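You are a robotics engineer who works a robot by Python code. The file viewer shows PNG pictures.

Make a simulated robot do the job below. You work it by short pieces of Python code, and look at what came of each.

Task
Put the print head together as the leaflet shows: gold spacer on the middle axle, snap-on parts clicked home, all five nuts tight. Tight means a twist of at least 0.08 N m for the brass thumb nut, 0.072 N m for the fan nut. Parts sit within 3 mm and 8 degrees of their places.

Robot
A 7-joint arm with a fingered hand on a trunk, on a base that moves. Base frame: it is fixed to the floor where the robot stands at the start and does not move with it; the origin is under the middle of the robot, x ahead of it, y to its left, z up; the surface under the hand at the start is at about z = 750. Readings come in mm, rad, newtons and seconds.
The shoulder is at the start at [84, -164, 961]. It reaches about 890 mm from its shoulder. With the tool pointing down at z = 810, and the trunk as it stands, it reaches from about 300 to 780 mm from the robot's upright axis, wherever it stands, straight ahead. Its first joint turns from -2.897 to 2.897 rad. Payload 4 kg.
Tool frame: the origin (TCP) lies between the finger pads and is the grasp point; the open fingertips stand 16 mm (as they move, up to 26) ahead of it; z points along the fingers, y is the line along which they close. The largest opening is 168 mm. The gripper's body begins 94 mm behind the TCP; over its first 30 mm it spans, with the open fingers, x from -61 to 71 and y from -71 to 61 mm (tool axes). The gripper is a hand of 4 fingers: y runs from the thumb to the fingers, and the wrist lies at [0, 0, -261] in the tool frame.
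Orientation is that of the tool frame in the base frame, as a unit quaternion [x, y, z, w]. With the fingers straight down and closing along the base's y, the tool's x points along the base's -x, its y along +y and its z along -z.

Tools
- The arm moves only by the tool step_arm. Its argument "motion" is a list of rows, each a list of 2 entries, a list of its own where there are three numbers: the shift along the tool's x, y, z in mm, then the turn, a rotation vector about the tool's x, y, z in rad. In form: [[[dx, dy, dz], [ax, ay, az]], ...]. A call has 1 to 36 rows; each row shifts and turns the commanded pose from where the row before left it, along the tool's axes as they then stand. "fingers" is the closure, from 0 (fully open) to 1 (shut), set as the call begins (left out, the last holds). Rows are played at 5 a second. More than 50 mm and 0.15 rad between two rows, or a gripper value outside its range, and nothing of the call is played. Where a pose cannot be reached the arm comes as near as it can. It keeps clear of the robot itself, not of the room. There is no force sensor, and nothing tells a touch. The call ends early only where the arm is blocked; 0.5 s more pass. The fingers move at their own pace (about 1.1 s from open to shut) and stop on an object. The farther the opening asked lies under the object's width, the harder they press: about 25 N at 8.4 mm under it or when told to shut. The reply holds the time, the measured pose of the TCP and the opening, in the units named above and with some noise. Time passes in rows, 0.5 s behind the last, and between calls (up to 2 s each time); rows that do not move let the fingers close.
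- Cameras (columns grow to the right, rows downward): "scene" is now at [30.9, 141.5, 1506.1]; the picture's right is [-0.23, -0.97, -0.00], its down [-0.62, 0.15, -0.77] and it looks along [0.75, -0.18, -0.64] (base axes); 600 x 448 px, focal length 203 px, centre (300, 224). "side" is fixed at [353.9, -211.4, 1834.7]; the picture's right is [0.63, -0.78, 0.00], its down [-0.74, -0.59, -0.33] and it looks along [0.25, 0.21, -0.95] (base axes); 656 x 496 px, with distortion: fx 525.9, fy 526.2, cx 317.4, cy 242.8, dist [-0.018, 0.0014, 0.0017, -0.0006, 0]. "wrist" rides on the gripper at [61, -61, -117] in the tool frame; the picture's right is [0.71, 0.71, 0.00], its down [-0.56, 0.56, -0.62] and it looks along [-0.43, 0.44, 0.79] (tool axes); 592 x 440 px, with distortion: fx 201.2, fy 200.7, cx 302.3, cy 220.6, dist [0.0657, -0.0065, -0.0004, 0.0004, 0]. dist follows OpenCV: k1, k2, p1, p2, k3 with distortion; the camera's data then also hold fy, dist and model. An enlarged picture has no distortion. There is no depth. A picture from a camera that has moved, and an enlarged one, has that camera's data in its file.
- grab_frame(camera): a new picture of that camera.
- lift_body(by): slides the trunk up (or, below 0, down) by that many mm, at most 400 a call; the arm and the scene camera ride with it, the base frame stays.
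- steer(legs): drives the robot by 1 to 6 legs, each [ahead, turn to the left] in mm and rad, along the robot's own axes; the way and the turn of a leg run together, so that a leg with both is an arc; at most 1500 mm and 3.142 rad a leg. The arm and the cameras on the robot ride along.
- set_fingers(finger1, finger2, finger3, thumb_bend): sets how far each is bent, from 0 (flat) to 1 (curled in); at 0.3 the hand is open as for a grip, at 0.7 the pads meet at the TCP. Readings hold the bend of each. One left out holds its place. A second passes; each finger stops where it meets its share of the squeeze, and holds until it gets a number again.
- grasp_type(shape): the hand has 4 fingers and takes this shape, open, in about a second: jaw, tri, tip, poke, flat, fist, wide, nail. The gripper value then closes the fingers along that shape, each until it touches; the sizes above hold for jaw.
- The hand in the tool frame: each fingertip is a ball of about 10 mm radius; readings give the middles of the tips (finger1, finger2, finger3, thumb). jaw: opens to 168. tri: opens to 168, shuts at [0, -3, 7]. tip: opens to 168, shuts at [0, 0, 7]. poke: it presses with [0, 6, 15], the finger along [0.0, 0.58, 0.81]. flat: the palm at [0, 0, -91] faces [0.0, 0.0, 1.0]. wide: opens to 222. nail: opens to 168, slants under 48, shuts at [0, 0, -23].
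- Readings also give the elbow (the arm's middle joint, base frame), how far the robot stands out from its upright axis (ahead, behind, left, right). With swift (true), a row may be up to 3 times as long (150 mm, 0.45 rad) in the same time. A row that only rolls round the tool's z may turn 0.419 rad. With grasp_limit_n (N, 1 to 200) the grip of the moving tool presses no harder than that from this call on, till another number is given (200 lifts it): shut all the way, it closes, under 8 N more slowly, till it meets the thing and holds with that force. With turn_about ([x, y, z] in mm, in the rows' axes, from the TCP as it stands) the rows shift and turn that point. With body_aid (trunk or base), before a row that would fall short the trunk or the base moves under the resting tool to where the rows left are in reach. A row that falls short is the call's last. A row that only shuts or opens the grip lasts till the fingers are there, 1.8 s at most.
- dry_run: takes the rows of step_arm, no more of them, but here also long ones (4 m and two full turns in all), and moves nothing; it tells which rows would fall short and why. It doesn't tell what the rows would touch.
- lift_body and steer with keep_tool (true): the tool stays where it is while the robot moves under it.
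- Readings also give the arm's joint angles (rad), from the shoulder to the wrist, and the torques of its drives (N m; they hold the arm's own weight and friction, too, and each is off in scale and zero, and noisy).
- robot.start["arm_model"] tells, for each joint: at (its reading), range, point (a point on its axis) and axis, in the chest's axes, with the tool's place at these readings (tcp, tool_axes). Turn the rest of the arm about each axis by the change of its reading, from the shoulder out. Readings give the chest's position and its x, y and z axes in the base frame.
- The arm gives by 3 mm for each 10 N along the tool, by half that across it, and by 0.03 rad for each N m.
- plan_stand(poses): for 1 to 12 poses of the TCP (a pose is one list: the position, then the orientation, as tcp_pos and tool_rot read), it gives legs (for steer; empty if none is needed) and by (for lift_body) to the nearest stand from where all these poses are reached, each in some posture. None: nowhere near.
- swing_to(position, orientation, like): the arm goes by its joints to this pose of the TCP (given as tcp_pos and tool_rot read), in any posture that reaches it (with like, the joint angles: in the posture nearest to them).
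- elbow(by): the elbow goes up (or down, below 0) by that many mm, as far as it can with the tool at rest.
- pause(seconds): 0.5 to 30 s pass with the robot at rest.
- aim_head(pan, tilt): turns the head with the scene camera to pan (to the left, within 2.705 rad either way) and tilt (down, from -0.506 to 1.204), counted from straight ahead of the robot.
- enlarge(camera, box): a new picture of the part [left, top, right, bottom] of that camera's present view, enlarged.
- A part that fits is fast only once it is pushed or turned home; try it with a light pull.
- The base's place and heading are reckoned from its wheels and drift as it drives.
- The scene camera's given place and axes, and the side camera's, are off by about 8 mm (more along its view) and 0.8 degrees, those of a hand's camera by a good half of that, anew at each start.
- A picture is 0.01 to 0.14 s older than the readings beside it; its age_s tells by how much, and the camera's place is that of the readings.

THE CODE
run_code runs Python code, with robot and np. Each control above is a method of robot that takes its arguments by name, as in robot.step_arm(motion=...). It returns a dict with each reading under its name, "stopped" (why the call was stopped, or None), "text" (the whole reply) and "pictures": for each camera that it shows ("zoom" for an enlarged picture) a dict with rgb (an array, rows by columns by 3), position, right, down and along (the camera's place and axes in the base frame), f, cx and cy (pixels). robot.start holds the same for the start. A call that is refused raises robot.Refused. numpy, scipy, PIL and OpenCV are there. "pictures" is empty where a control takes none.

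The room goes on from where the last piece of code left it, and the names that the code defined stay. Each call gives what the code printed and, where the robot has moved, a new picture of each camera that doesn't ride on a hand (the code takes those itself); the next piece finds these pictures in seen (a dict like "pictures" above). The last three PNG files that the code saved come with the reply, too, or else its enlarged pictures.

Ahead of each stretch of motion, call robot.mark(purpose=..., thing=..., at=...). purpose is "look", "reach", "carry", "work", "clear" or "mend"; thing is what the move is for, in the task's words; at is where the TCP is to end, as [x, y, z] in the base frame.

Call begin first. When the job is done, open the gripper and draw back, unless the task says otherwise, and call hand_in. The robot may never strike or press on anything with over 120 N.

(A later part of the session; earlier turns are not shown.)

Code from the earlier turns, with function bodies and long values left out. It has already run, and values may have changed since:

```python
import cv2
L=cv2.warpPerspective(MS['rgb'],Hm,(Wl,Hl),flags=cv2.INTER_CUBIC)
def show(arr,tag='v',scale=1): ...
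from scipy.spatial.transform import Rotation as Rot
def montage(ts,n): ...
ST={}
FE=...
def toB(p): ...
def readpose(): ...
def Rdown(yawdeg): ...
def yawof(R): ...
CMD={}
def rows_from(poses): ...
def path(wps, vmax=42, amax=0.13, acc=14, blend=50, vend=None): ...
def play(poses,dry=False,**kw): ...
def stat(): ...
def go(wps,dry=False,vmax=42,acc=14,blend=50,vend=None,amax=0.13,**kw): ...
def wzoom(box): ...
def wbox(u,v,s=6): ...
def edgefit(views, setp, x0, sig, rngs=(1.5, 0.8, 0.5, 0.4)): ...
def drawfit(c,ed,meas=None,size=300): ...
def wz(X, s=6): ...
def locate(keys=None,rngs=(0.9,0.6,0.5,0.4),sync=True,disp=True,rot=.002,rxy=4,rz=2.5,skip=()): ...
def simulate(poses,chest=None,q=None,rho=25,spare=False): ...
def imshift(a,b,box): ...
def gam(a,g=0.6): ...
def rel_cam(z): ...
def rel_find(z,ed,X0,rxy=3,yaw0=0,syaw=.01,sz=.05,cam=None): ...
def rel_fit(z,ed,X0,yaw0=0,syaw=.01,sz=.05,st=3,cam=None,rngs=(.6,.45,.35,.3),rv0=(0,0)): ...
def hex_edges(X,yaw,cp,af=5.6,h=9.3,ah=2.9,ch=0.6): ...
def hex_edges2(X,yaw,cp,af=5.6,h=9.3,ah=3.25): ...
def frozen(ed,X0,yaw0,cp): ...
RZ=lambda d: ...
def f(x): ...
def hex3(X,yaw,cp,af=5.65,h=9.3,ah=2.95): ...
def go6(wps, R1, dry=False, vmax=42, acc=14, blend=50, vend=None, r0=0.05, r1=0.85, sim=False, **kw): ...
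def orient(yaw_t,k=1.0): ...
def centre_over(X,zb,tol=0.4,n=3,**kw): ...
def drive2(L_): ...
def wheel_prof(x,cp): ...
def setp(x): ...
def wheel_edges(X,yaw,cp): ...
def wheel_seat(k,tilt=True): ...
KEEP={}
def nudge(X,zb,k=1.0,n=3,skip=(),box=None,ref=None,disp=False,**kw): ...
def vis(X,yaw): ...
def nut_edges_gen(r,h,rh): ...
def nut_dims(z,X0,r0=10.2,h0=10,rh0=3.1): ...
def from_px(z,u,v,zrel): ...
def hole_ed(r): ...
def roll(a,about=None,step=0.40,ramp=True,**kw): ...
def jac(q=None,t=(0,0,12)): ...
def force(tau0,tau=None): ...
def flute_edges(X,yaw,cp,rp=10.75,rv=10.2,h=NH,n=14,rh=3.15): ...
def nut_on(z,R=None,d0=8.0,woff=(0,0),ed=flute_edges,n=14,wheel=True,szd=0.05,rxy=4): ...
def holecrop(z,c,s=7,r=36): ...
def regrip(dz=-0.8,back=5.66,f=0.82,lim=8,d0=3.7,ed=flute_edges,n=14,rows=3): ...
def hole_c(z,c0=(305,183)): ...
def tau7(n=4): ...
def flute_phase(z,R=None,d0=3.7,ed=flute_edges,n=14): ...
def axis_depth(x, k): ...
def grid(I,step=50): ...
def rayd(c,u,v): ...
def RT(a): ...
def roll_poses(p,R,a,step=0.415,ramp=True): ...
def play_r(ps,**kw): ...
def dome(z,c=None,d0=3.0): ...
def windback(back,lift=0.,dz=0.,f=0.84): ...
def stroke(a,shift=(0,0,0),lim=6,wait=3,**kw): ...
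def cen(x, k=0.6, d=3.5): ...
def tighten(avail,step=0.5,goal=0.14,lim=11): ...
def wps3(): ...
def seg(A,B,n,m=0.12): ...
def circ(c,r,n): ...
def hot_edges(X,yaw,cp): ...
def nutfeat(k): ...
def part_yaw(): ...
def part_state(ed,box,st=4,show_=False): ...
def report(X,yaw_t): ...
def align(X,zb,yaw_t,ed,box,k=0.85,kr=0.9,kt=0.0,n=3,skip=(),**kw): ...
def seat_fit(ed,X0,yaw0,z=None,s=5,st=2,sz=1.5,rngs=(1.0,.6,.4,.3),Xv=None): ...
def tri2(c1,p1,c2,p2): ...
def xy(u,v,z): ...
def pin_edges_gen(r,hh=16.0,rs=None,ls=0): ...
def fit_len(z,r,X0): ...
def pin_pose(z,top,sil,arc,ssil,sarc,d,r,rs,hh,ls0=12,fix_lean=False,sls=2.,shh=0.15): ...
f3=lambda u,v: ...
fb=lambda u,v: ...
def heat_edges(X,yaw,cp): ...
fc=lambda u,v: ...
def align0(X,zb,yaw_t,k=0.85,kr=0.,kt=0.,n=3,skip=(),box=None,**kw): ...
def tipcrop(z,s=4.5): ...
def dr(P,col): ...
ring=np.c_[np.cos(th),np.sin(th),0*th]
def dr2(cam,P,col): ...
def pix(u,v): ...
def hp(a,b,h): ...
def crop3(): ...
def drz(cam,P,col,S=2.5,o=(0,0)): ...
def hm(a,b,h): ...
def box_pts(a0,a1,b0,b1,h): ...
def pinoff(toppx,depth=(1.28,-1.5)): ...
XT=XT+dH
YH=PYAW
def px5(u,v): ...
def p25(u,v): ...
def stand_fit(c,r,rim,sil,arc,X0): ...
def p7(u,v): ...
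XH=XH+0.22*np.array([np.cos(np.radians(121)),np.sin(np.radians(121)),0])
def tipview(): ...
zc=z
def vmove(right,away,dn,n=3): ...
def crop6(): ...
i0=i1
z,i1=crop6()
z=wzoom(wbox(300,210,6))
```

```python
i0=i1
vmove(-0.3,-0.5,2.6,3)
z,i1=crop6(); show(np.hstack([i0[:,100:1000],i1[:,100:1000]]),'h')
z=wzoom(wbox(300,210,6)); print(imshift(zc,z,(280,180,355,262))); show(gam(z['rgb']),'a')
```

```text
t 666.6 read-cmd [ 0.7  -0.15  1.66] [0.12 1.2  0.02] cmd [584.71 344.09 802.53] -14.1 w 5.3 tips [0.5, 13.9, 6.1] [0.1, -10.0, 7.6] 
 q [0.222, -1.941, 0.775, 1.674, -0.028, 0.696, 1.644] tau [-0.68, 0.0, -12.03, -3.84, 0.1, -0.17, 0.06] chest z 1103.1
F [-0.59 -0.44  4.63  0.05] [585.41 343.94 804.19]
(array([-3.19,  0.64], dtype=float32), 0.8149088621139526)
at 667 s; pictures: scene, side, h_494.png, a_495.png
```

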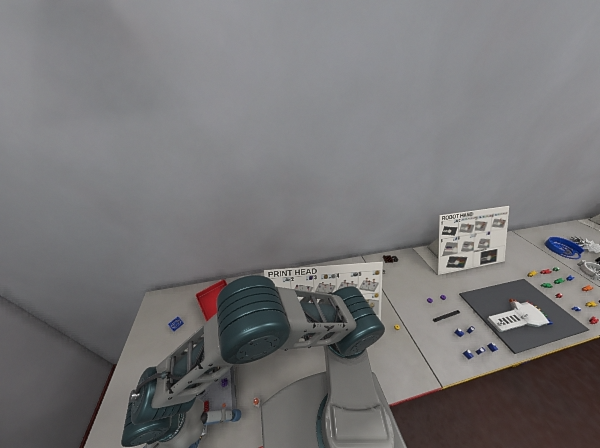

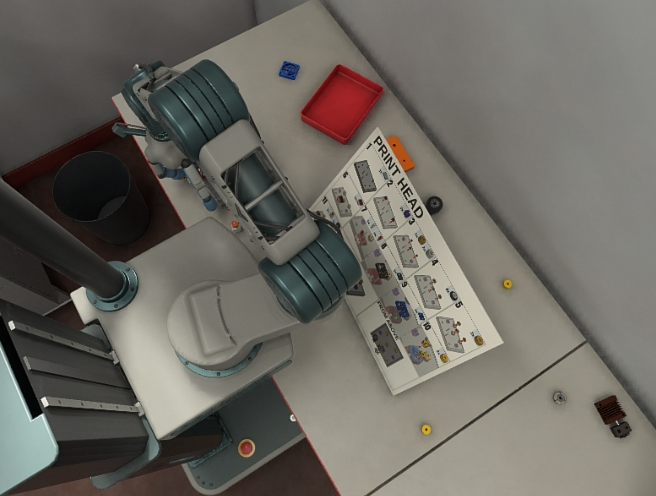

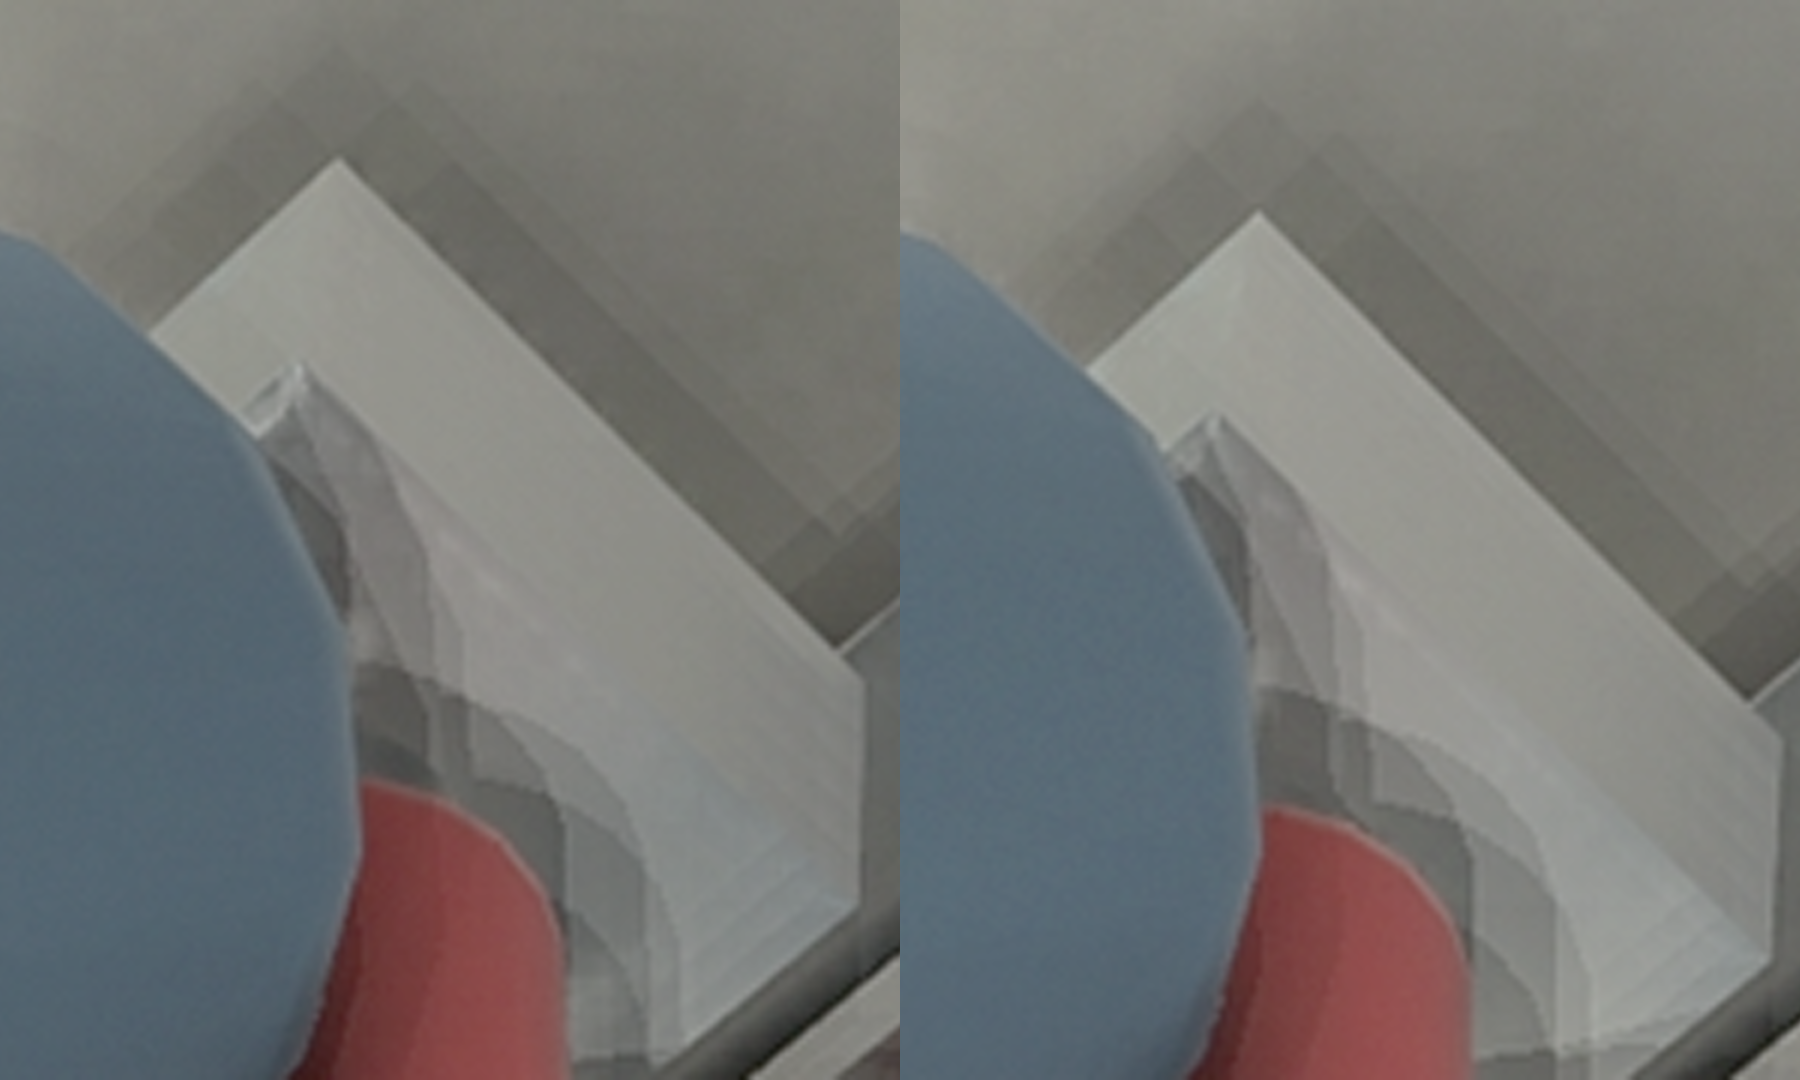

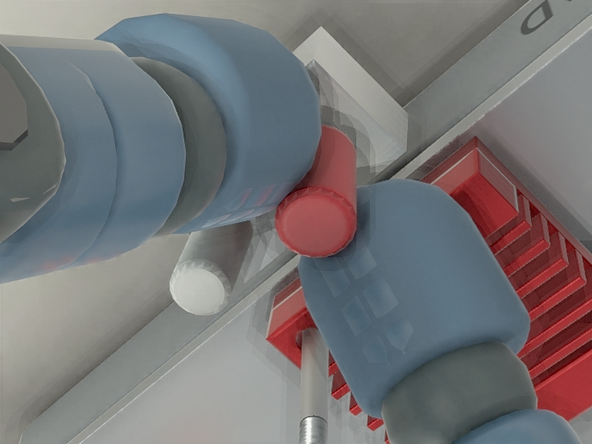

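```python
R=CMD['R']; p=CMD['p'].copy()
robot.mark(purpose='clear',thing='red pin',at=list(toB(p+[0,0,34])))
play([(p+[0.2,0,1.5],R),(p+[0.3,0,3],R),(p+[0.3,0,4.3],R)]); p=CMD['p'].copy()
play([(p+[0,0,.3],R),(p+[0,0,.6],R),(p+[0,0,1.2],R),(p+[0,0,4],R),(p+[0,0,11],R),(p+[0,0,21],R),(p+[0,0,30],R)],fingers=0.85); stat()
locate(keys=['stA','stB','pegG','pegO','nutM'],sync=True,disp=False)
z=wz(XH+[8,-4,4]); 
im=cv2.resize(gam(z['rgb']),None,fx=3,fy=3,interpolation=cv2.INTER_CUBIC).copy()
for X,r0 in ((XH,5),(XT,4)):
    for h,r,col in ((4,r0,(0,255,255)),(21.5,r0-.7,(0,255,255))): drz(z,X+[0,0,h]+ring*r,col,3)
drz(z,box_pts(-21,21,-21,21,12),(0,255,0),3); drz(z,box_pts(-48,-30,-16,16,12),(255,0,0),3)
show(im,'b')
```

```text
t 670.1 read-cmd [ 1.19  0.92 -0.84] [0.12 1.2  0.02] cmd [585.01 344.09 836.83] -14.1 w 26.8 tips [-0.1, 21.4, 6.8] [0.3, -22.5, 6.0] 
 q [0.22, -1.937, 0.698, 1.681, -0.03, 0.768, 1.646] tau [-0.75, 0.14, -13.88, -4.95, -0.1, 0.07, 0.06] chest z 1103.0
sight [584.09 343.81 835.2 ] yaw -14.15 tilt [-1.18 -0.02] | -cmd [-0.92 -0.28 -1.63] -0.07 | -read [-2.11 -1.2  -0.79] 
   fix [-1.81 -0.43 -0.29 -0.07  0.08 -0.21] sd [0.3  0.28 0.25] {'stA': 23, 'stB': 22, 'pegG': 30, 'pegO': 30, 'nutM': 28} rms 0.84
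at 670 s; pictures: scene, side, loc_496.png, b_497.png
```

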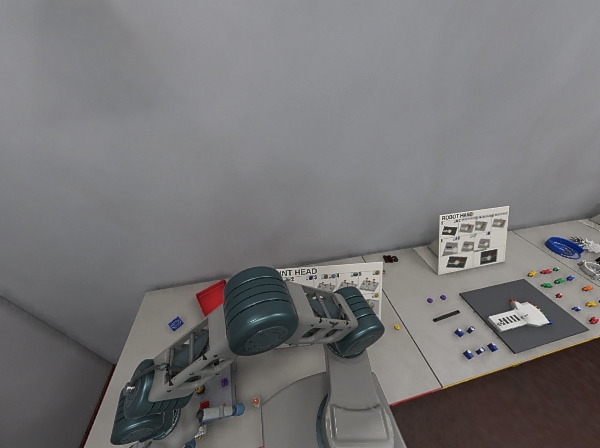

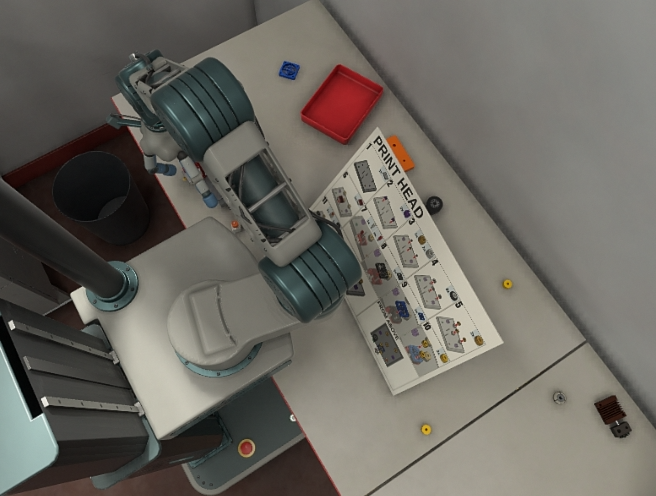

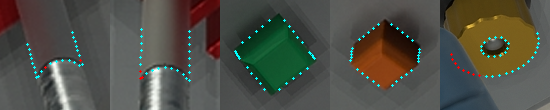

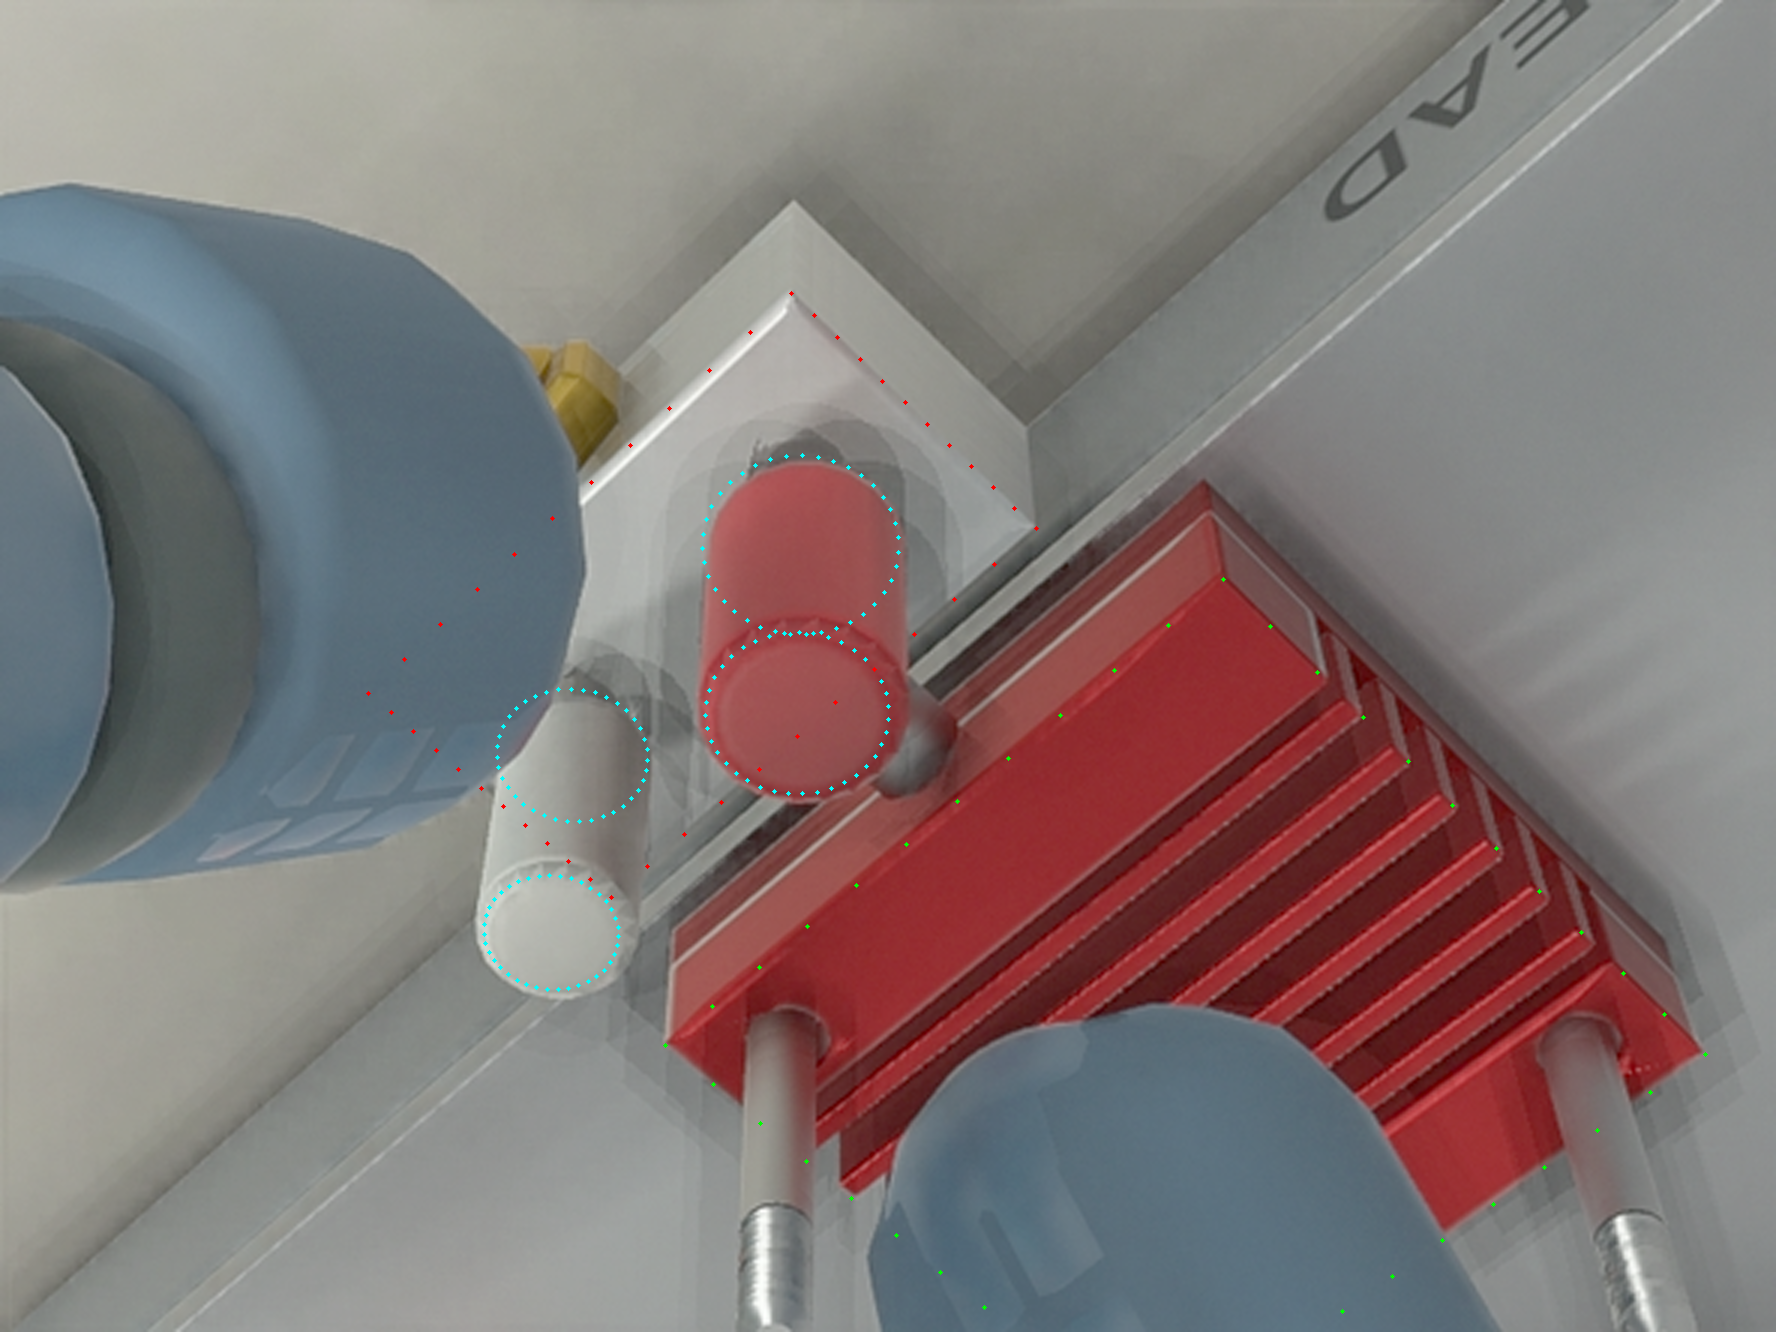

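```python
import linecache,re
ks=[k for k in linecache.cache if str(k).startswith('code')]
print(len(ks))
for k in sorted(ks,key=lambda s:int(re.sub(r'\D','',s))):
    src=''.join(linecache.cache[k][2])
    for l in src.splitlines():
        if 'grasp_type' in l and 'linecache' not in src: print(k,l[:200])
show(montage([gam(KEEP['fan1']['rgb']),gam(KEEP['fan2']['rgb'])],2),'k')
```

```text
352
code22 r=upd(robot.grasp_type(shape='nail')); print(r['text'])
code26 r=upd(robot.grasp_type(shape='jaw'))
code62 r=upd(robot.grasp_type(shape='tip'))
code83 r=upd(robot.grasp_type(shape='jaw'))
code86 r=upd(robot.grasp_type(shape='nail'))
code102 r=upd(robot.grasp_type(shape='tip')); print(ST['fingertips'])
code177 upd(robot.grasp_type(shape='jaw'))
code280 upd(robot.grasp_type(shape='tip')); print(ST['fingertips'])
at 670 s; pictures: k_498.png
```

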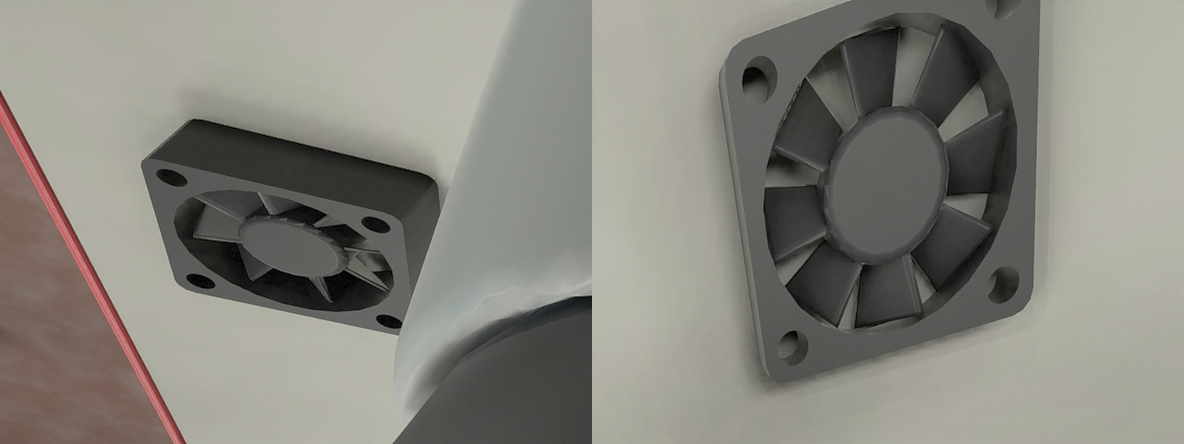

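```python
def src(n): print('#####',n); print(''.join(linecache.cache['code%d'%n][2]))
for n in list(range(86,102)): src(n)
```

```text
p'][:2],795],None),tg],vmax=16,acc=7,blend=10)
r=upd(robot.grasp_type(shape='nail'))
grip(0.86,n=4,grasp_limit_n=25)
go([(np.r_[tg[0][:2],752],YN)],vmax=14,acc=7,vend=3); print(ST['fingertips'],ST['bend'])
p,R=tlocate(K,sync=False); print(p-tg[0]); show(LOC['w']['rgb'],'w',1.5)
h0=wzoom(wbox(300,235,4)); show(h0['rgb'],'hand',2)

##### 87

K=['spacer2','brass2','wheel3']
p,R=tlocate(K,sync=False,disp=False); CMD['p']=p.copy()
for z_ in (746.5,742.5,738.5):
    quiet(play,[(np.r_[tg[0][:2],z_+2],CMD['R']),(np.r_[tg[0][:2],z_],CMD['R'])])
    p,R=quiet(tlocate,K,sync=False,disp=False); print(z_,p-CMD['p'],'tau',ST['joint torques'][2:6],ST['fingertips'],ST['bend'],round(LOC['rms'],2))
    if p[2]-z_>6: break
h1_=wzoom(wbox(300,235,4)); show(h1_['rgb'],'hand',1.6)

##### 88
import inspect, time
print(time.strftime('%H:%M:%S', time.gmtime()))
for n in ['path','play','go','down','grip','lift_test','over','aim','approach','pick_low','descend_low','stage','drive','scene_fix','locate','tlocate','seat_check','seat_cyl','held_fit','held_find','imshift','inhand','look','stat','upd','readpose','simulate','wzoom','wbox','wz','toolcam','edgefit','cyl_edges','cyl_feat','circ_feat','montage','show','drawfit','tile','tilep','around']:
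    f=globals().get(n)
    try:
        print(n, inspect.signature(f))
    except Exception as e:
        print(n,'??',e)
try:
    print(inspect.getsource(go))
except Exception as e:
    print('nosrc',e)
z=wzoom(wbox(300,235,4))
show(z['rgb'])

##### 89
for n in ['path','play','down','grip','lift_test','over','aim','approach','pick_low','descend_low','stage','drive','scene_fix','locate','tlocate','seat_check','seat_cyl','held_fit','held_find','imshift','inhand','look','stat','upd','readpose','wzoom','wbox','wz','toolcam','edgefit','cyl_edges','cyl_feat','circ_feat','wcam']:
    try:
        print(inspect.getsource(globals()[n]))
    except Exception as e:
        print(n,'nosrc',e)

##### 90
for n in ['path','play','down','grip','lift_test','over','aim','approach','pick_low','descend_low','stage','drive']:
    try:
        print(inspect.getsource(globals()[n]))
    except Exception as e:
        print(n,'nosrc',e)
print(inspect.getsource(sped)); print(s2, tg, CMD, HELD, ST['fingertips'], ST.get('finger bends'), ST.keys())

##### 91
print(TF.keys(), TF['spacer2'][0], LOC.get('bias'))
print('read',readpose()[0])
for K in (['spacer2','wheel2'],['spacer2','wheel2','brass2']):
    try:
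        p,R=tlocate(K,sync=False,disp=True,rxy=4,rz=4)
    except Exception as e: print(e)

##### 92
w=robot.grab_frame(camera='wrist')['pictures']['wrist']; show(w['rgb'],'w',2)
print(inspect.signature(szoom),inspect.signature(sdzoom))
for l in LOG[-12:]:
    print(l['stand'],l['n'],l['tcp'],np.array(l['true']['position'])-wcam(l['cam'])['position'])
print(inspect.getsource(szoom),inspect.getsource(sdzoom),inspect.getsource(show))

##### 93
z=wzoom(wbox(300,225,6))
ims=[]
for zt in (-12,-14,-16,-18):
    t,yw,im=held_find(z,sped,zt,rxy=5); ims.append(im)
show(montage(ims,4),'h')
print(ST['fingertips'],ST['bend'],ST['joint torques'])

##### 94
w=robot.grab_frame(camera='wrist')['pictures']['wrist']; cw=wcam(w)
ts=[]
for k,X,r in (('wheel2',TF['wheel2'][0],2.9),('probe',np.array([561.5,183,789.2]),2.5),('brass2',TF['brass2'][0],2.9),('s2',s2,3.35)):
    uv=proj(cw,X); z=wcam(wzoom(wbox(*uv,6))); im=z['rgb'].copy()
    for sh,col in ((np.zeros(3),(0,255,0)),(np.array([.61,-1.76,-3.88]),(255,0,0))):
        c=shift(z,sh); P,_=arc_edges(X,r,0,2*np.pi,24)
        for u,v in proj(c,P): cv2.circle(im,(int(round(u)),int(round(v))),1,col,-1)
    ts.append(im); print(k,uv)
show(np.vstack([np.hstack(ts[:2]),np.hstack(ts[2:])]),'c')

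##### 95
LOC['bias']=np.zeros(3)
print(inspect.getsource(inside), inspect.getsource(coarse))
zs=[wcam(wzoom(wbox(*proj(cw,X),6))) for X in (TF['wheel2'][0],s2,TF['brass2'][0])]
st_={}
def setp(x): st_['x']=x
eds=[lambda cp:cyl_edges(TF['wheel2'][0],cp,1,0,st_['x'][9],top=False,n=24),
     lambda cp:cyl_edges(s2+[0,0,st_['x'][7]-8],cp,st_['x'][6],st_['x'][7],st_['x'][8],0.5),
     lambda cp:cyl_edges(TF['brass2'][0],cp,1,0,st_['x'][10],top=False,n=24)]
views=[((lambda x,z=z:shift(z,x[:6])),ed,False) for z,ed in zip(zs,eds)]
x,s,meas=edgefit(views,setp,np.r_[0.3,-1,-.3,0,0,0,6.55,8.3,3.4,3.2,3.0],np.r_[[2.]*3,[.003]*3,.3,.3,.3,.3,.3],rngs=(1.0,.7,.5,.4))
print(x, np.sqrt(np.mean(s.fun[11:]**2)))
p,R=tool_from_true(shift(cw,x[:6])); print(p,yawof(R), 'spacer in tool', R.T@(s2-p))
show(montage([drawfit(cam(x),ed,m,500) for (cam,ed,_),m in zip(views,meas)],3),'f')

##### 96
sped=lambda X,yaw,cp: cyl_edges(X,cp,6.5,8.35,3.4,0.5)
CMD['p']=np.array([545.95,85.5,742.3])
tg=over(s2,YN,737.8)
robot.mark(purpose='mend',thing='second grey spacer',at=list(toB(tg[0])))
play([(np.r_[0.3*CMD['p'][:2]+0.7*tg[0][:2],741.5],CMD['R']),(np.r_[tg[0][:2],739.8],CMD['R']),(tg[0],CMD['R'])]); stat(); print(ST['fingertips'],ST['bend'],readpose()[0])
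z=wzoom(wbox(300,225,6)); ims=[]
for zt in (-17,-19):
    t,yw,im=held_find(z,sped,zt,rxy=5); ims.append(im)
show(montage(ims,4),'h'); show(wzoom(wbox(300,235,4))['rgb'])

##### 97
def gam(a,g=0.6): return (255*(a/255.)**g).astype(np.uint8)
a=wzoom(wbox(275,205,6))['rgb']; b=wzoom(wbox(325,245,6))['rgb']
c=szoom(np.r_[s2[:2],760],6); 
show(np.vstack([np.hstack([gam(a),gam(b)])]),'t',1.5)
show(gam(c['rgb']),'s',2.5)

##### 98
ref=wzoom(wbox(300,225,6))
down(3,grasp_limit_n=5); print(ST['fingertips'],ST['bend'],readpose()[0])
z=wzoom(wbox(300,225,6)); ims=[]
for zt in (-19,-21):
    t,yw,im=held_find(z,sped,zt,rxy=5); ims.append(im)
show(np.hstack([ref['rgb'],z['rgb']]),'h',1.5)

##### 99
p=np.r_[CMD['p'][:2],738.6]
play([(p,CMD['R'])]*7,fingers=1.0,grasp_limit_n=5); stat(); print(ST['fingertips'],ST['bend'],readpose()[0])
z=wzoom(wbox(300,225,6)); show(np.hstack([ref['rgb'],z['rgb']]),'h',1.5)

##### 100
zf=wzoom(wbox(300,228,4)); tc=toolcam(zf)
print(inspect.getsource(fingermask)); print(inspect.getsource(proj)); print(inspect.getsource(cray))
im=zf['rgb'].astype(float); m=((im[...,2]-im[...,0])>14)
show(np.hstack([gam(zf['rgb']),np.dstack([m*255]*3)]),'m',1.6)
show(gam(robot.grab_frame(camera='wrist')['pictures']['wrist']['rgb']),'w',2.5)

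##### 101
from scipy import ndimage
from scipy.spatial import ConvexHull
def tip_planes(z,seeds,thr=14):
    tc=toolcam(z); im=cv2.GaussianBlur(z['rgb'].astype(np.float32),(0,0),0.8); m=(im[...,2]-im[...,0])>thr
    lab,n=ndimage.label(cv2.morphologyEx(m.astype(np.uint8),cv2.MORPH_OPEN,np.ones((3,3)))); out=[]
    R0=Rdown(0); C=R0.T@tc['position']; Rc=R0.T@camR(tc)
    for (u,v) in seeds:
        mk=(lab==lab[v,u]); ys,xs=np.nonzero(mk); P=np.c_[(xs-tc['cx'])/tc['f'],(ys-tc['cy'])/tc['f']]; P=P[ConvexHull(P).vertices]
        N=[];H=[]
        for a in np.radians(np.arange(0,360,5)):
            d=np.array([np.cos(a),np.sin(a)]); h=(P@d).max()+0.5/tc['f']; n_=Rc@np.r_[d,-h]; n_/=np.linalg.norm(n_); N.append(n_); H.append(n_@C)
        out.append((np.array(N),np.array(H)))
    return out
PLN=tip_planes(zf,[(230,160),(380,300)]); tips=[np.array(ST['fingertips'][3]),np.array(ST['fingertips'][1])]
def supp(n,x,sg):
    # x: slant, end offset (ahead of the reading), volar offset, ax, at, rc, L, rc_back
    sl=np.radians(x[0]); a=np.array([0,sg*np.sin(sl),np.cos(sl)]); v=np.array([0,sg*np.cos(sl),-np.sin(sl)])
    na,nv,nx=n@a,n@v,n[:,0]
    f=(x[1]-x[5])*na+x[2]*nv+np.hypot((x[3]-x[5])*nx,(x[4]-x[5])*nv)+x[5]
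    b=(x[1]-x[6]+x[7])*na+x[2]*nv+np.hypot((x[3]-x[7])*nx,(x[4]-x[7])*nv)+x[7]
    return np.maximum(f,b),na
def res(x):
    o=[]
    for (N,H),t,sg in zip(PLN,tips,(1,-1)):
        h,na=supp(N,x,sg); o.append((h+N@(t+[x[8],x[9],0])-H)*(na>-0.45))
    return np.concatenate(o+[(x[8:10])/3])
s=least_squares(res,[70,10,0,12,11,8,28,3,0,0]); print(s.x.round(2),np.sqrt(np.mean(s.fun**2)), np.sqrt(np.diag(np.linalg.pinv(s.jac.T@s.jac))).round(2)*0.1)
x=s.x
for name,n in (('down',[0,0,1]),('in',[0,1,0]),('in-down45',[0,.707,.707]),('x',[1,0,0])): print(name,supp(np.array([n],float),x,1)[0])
at 670 s; pictures: none, as the robot has not moved
```

```python
print({k:np.round(FE[k][0] if isinstance(FE[k],(tuple,list)) else FE[k],1) if not isinstance(FE[k],dict) else FE[k] for k in ('fanA','fanB','fanC','fanD','gA','gB','gC','gD')})
def rect4(img,pts,S=12,M=24):
    # pts: holes in the order (+a,+b),(+a,-b),(-a,-b),(-a,+b); result: +a up, +b left
    dst=np.float32([[M-16,M-16],[M+16,M-16],[M+16,M+16],[M-16,M+16]])*S
    return cv2.warpPerspective(img,cv2.getPerspectiveTransform(np.float32(pts),dst),(2*M*S,2*M*S),flags=cv2.INTER_CUBIC)
f8=[(840+u/2.5-.3,560+v/2.5-.3) for u,v in ((436,457),(707,522),(607,701),(337,636))]
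r8=rect4(L,f8)
f9=[(1250+u/2-.25,560+v/2-.25) for u,v in ((335,600),(552,654),(473,800),(257,743))]
r9=rect4(L,f9)
g9=[(1250+u/2-.25,560+v/2-.25) for u,v in ((336,373),(552,424),(473,567),(258,515))]
rg=rect4(L,g9)
rf=rect4(KEEP['fan2']['rgb'],[(167,80),(410,0),(411,285),(201,347)])
rf1=rect4(KEEP['fan1']['rgb'],[(172,177),(376,224),(390,321),(201,281)])
show(np.vstack([np.hstack([gam(r8),gam(r9),gam(rg)]),np.hstack([gam(rf),gam(rf1),gam(rg)*0])]),'r')
```

```text
{'fanA': array([483.8,  41.4, 758.5]), 'fanB': array([470.4,  12.3, 758.5]), 'fanC': array([441.3,  25.7, 758.5]), 'fanD': array([454.7,  54.8, 758.5]), 'gA': array([960.1, 378.6, 756.9]), 'gB': array([970.6, 348.3, 756.9]), 'gC': array([940.6, 337.5, 756.9]), 'gD': array([929.7, 367.6, 756.9])}
at 670 s; pictures: r_499.png
```

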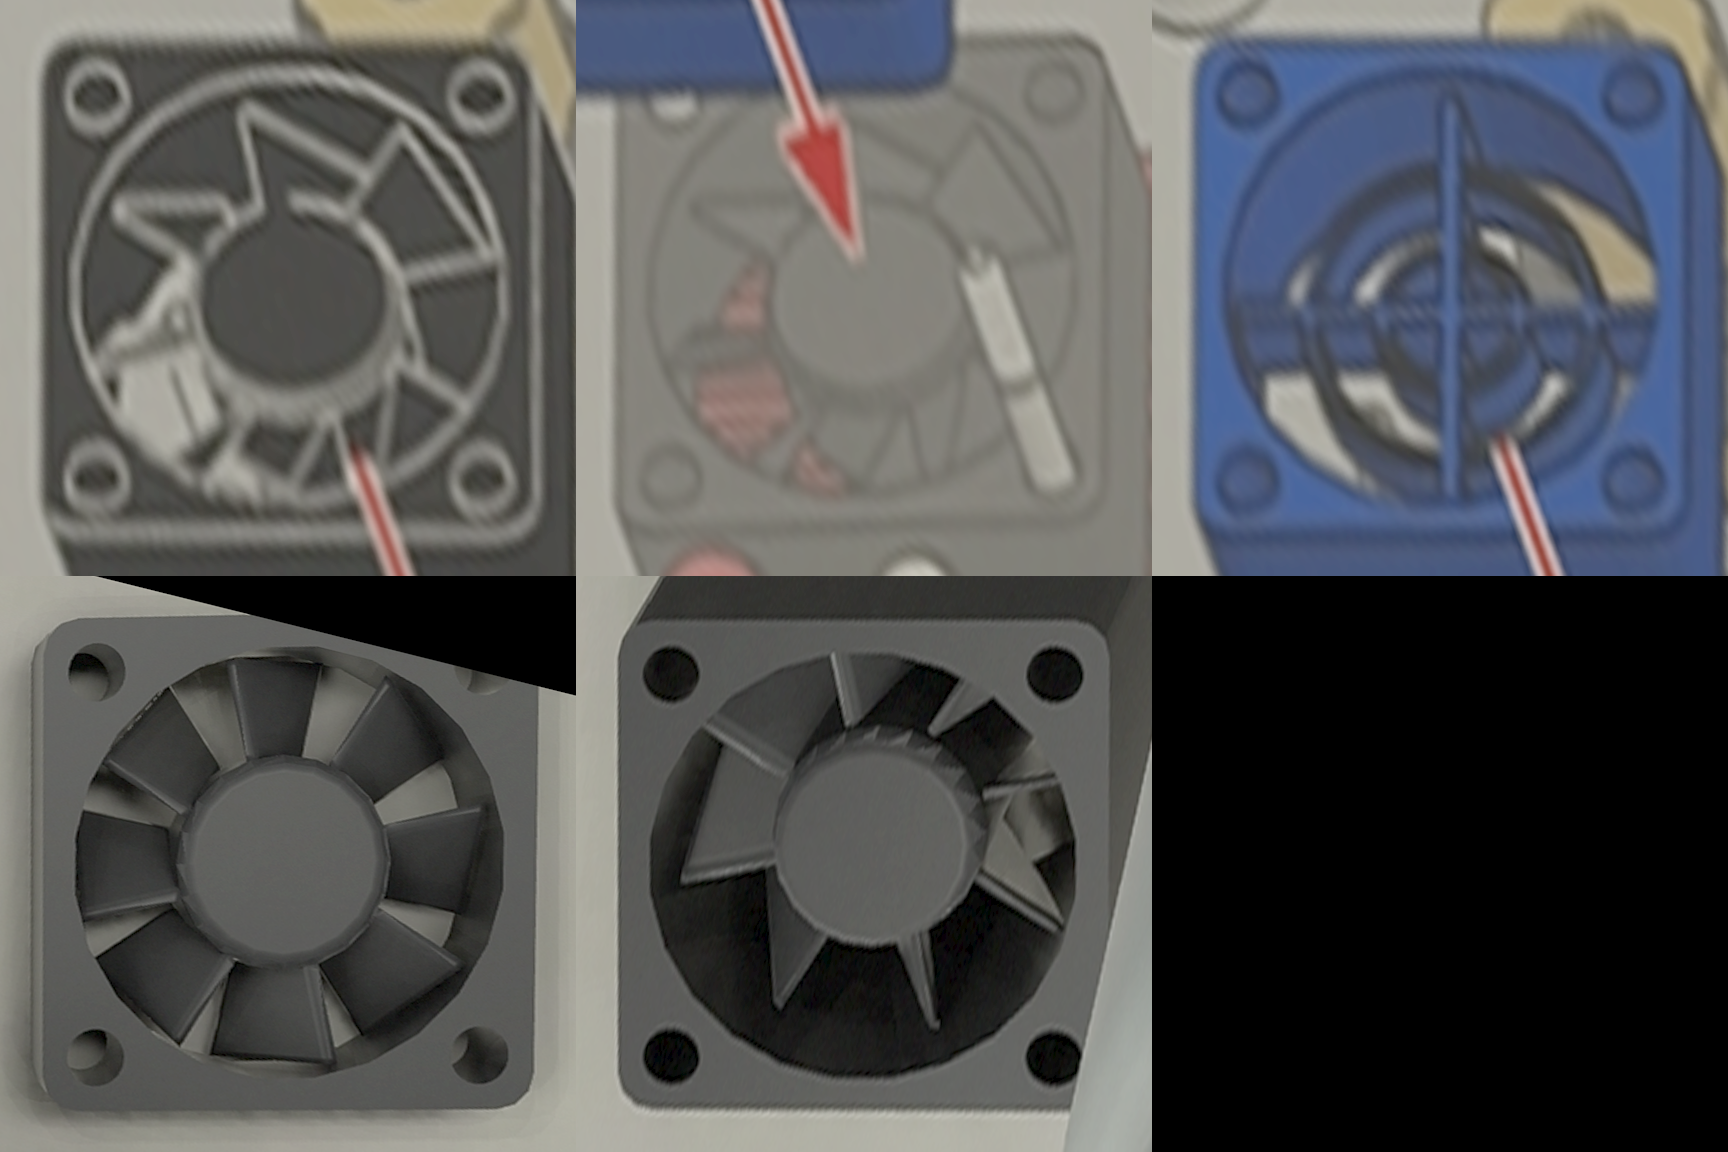

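```python
FAN=np.array([462.6,33.6,758.5]); YF=65.3
P0=np.r_[CMD['p'][:2],876]
robot.mark(purpose='reach',thing='fan',at=list(toB(np.r_[FAN[:2],767])))
go([(P0,YH+16)],vmax=32,acc=12,fingers=0.665)
drive2(-133)
wps=[(np.array([462,200,872.]),YF-25),(np.r_[FAN[:2]+[0,10],850],YF),(np.r_[FAN[:2],797],YF)]
ps=path(wps,vmax=44,acc=12,blend=50,vend=5); print(len(ps)); simulate(ps+[(np.r_[FAN[:2],767],Rdown(YF))],rho=40,spare=True)
print(robot.dry_run(motion=rows_from(ps+[(np.r_[FAN[:2],767],Rdown(YF))]))['text'])
for p_,R_ in ps: print(p_.round(0),round(yawof(R_)),end=' | ')
```

```text
t 671.5 read-cmd [ 3.6   1.66 -0.51] [-0.13  1.12  0.02] cmd [584.09 343.81 876.  ] 1.9 w 56.5 tips [0.1, 38.4, 7.1] [0.6, -37.1, 5.4] 
 q [0.195, -1.911, 0.599, 1.684, -0.031, 0.864, 1.37] tau [-0.01, 0.1, -13.03, -4.77, -0.08, -0.05, -0.01] chest z 1103.1
base [191.7, 86.2, -0.333] [153.85 141.81]
t 673.2 read-cmd [ 3.6   1.66 -0.51] [-0.13  1.12  0.02] cmd [458.33 387.35 876.62] 2.0 w 56.5 tips [0.1, 38.4, 7.1] [0.6, -37.1, 5.4] 
 q [0.197, -1.911, 0.6, 1.684, -0.031, 0.864, 1.37] tau [-0.24, 0.05, -13.21, -5.07, -0.16, 0.0, 0.04] chest z 1101.1
14
sim: end q [ 1.01 -1.99  0.52  2.54  0.    0.09 -0.5 ] err 0.0 min clearance (arm-leaf, arm-wall, hand-leaf, hand-wall) [190. 468.  35. 406.] at end [190. 468.  35. 406.]
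would fall short: row 6, 7, 8, 9, 10, 11, 12, 13 (row 6: the arm would meet the robot's body; short by 33.0 mm and 0.122 rad; another posture of the arm reaches the last pose; with body_aid the robot looks for a place from which the rows are in reach)
fingertips at the last pose, as now bent (base frame): [[351.0, 91.0, 782.0], [479.0, 73.0, 761.0], [576.0, -13.0, 778.0], [448.0, 5.0, 763.0]]
[459. 378. 876.] 4 | [459. 360. 876.] 8 | [459. 332. 875.] 13 | [460. 298. 874.] 20 | [461. 264. 874.] 27 | [461. 229. 872.] 34 | [462. 192. 870.] 41 | [462. 151. 865.] 48 | [462. 111. 859.] 55 | [462.  71. 852.] 61 | [463.  44. 836.] 65 | [463.  37. 815.] 65 | [463.  34. 802.] 65 | [463.  34. 797.] 65 |
at 673 s; pictures: scene, side
```

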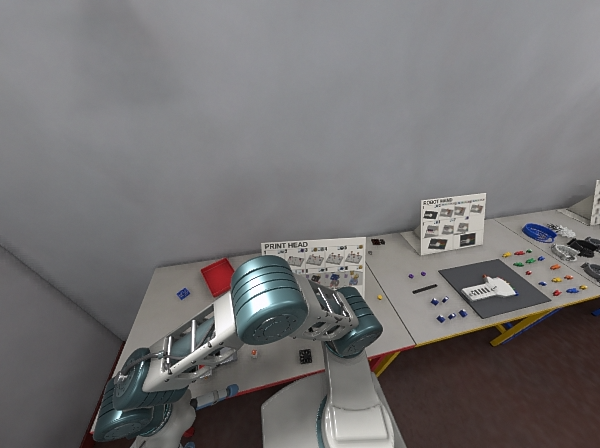

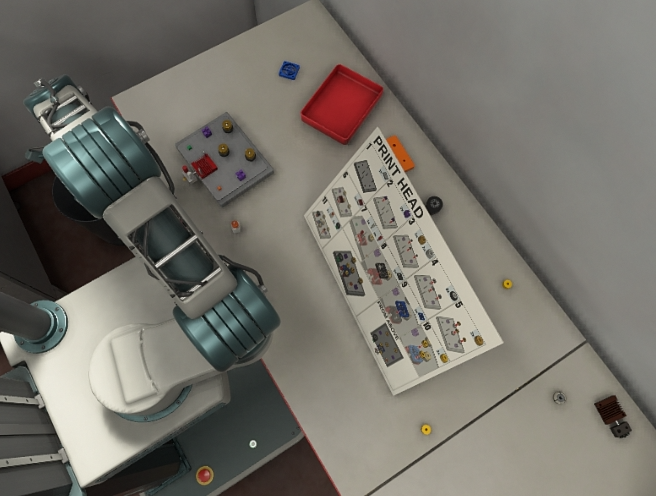

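```python
for YF_ in (65.3,-24.7):
  for via in ((540,230,866),(560,200,866)):
    wps=[(np.array(via,float),(2+YF_)/2),(np.r_[FAN[:2]+[22,18],835],YF_),(np.r_[FAN[:2],797],YF_)]
    ps=path(wps,vmax=44,acc=12,blend=60,vend=5); print(YF_,via,len(ps)); simulate(ps+[(np.r_[FAN[:2],767],Rdown(YF_))],rho=40,spare=True)
    print(robot.dry_run(motion=rows_from(ps+[(np.r_[FAN[:2],767],Rdown(YF_))]))['text'][:260])
```

```text
65.3 (540, 230, 866) 14
sim: end q [ 1.   -1.98  0.52  2.54  0.    0.08 -0.49] err 0.0 min clearance (arm-leaf, arm-wall, hand-leaf, hand-wall) [190. 451.  35. 395.] at end [190. 468.  35. 406.]
would fall short: row 9, 10, 11, 12, 13, 14, 15 (row 9: the arm would meet the robot's body; short by 28.0 mm and 0.087 rad; another posture of the arm reaches the last pose; with body_aid the robot looks for a place from which the rows are in reach)
fingertip
65.3 (560, 200, 866) 14
sim: end q [ 1.   -1.98  0.52  2.54  0.    0.08 -0.49] err 0.0 min clearance (arm-leaf, arm-wall, hand-leaf, hand-wall) [190. 434.  35. 388.] at end [190. 468.  35. 406.]
would fall short: row 9, 10, 11, 12, 13, 14 (row 9: the arm would meet the robot's body; short by 21.0 mm and 0.07 rad; another posture of the arm reaches the last pose; with body_aid the robot looks for a place from which the rows are in reach)
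fingertips at 
-24.7 (540, 230, 866) 13
sim: end q [ 1.   -1.98  0.52  2.54  0.    0.09  1.08] err 0.0 min clearance (arm-leaf, arm-wall, hand-leaf, hand-wall) [190. 452.  90. 444.] at end [190. 468.  90. 457.]
every row is in reach
fingertips at the last pose, as now bent (base frame): [[515.0, 151.0, 779.0], [497.0, 23.0, 761.0], [411.0, -74.0, 782.0], [429.0, 54.0, 763.0]]
-24.7 (560, 200, 866) 14
sim: end q [ 1.01 -1.99  0.52  2.53  0.    0.09  1.07] err 0.0 min clearance (arm-leaf, arm-wall, hand-leaf, hand-wall) [190. 435.  90. 428.] at end [190. 468.  90. 457.]
every row is in reach
fingertips at the last pose, as now bent (base frame): [[515.0, 151.0, 779.0], [497.0, 23.0, 760.0], [411.0, -74.0, 781.0], [429.0, 54.0, 763.0]]
at 673 s; pictures: scene, side
```

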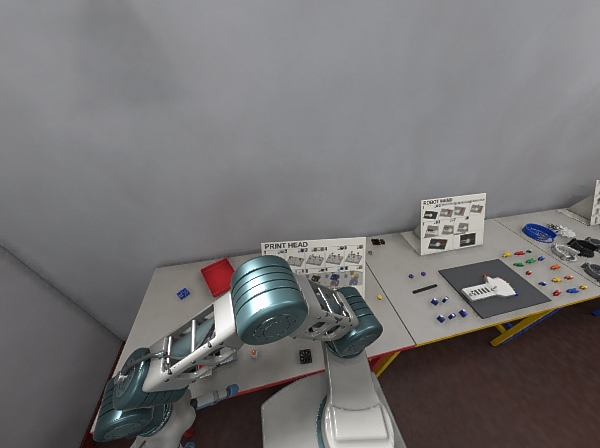

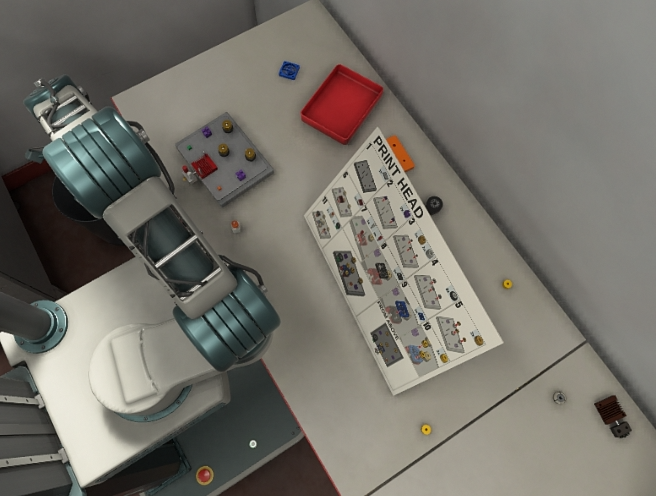

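```python
YF=-24.7
wps=[(np.array([530,225,868.]),(2+YF)/2),(np.r_[FAN[:2]+[18,18],840],YF),(np.r_[FAN[:2],797],YF)]
ps=path(wps,vmax=44,acc=12,blend=60,vend=5); t=robot.dry_run(motion=rows_from(ps))['text']; print(t[:80])
assert t.startswith('every')
play(ps,grasp_limit_n=10); stat(); TF0=np.array(ST['joint torques'])
def sq_parts(hw,z,n=7,m=.16): return [seg((hw,-hw,z),(hw,hw,z),n,m),seg((-hw,-hw,z),(-hw,hw,z),n,m),seg((-hw,hw,z),(hw,hw,z),n,m),seg((-hw,-hw,z),(hw,-hw,z),n,m)]
def plate_edges_gen(hw=20,rh=2.3,rr=17.8,h=10,hub=None):
    base=sq_parts(hw,-.1)+[circ((16*i,16*j,0),rh,9) for i in(1,-1) for j in(1,-1)]+[circ((0,0,0),rr,24)]+([circ((0,0,0),hub,12)] if hub else [])
    bot=sq_parts(hw,-h+.1); nb=[(1,0),(-1,0),(0,1),(0,-1)]
    def ed(X,yaw,cp):
        Rm=RZ(yaw); c=Rm.T@(cp-X); parts=base+bot
        M=np.concatenate([np.ones(len(q[0]),bool) for q in base]+[np.full(len(q[0]),c[:2]@np.array(n_)>hw+8) for q,n_ in zip(bot,nb)])
        return X+np.concatenate([q[0] for q in parts])@Rm.T,np.concatenate([q[1] for q in parts])@Rm.T,M
    return ed
fan_e=plate_edges_gen()
z=wzoom(wbox(298,186,6)); x,im=rel_find(z,fan_e,np.r_[0,0,758.5-readpose()[0][2]],rxy=7,yaw0=YF,syaw=2,sz=1.5)
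x,im=rel_fit(z,fan_e,x[:3],yaw0=x[3],syaw=2,sz=1.5,st=.3,rngs=(.6,.4,.3))
show(montage([gam(z['rgb']),im],2),'a')
```

```text
every row is in reach
fingertips at the last pose, as now bent (base frame): [[5
t 676.2 read-cmd [3.21 0.29 0.38] [0.08 1.23 0.03] cmd [462.6  33.6 797. ] -24.7 w 56.5 tips [0.1, 38.4, 7.1] [0.6, -37.1, 5.4] 
 q [1.133, -2.047, 0.426, 2.464, -0.014, 0.269, 1.016] tau [-0.24, -0.33, -8.59, -1.93, -0.01, -0.05, 0.07] chest z 1102.6
rel [  0.08  -0.4  -36.81 -24.96] along tool [-0.33  0.24 36.81] n 74 rms 1.11
rel [ -0.15   0.42 -35.32 -24.91   0.57   0.  ] n 95 rms 1.32
at 676 s; pictures: scene, side, a_500.png
```

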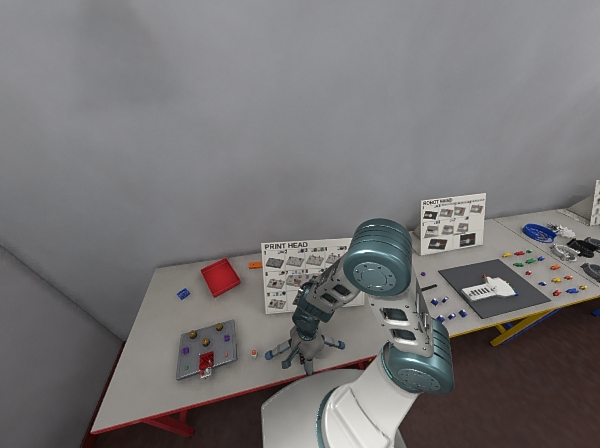

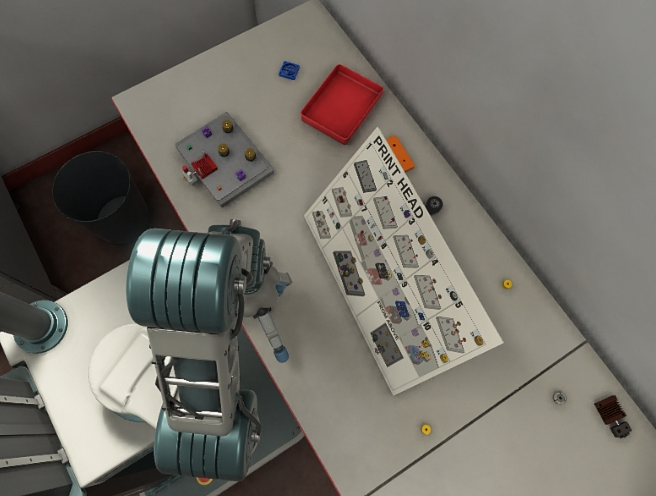

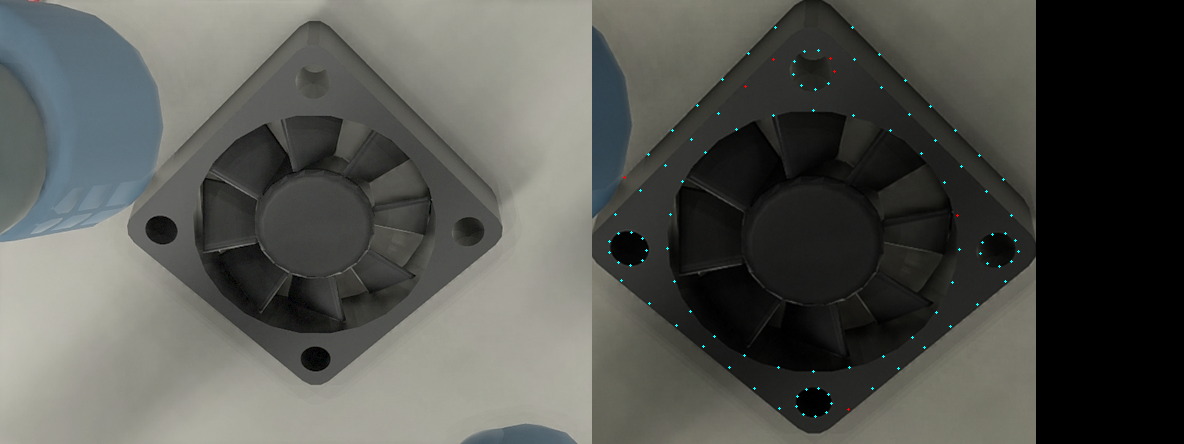

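```python
def fit_dims(z,x0,d0,sd):
    c=rel_cam(z); st_={}
    def setp(x): st_['x']=x
    def e(cp):
        x=st_['x']; X=x[:3]; Rv=Rot.from_rotvec(np.radians([x[4],x[5],0])).as_matrix()
        P,T,M=plate_edges_gen(*x[6:10])(X,x[3],cp); return X+(P-X)@Rv.T,T@Rv.T,M
    x,s,meas=edgefit([((lambda x:c),e,False)],setp,np.r_[x0,d0],np.r_[1,1,2,2,.7,.7,sd],rngs=(.6,.45,.3,.25))
    print(x.round(2),'n',meas[0][2].sum(),'rms',np.sqrt(np.mean(s.fun[10:]**2)).round(2)); return x,drawfit(c,e,meas[0],800)
xd,im=fit_dims(z,np.r_[0,0,-36.5,-24.9,0,0],[20,2.3,17.8,10],[.5,.3,.5,1]); show(gam(im),'f'); print(readpose()[0])
```

```text
[  0.1   -0.67 -37.27 -24.55   0.02  -1.18  20.48   2.34  17.77  10.08] n 100 rms 0.37
[465.81  33.89 797.38]
at 676 s; pictures: f_501.png
```

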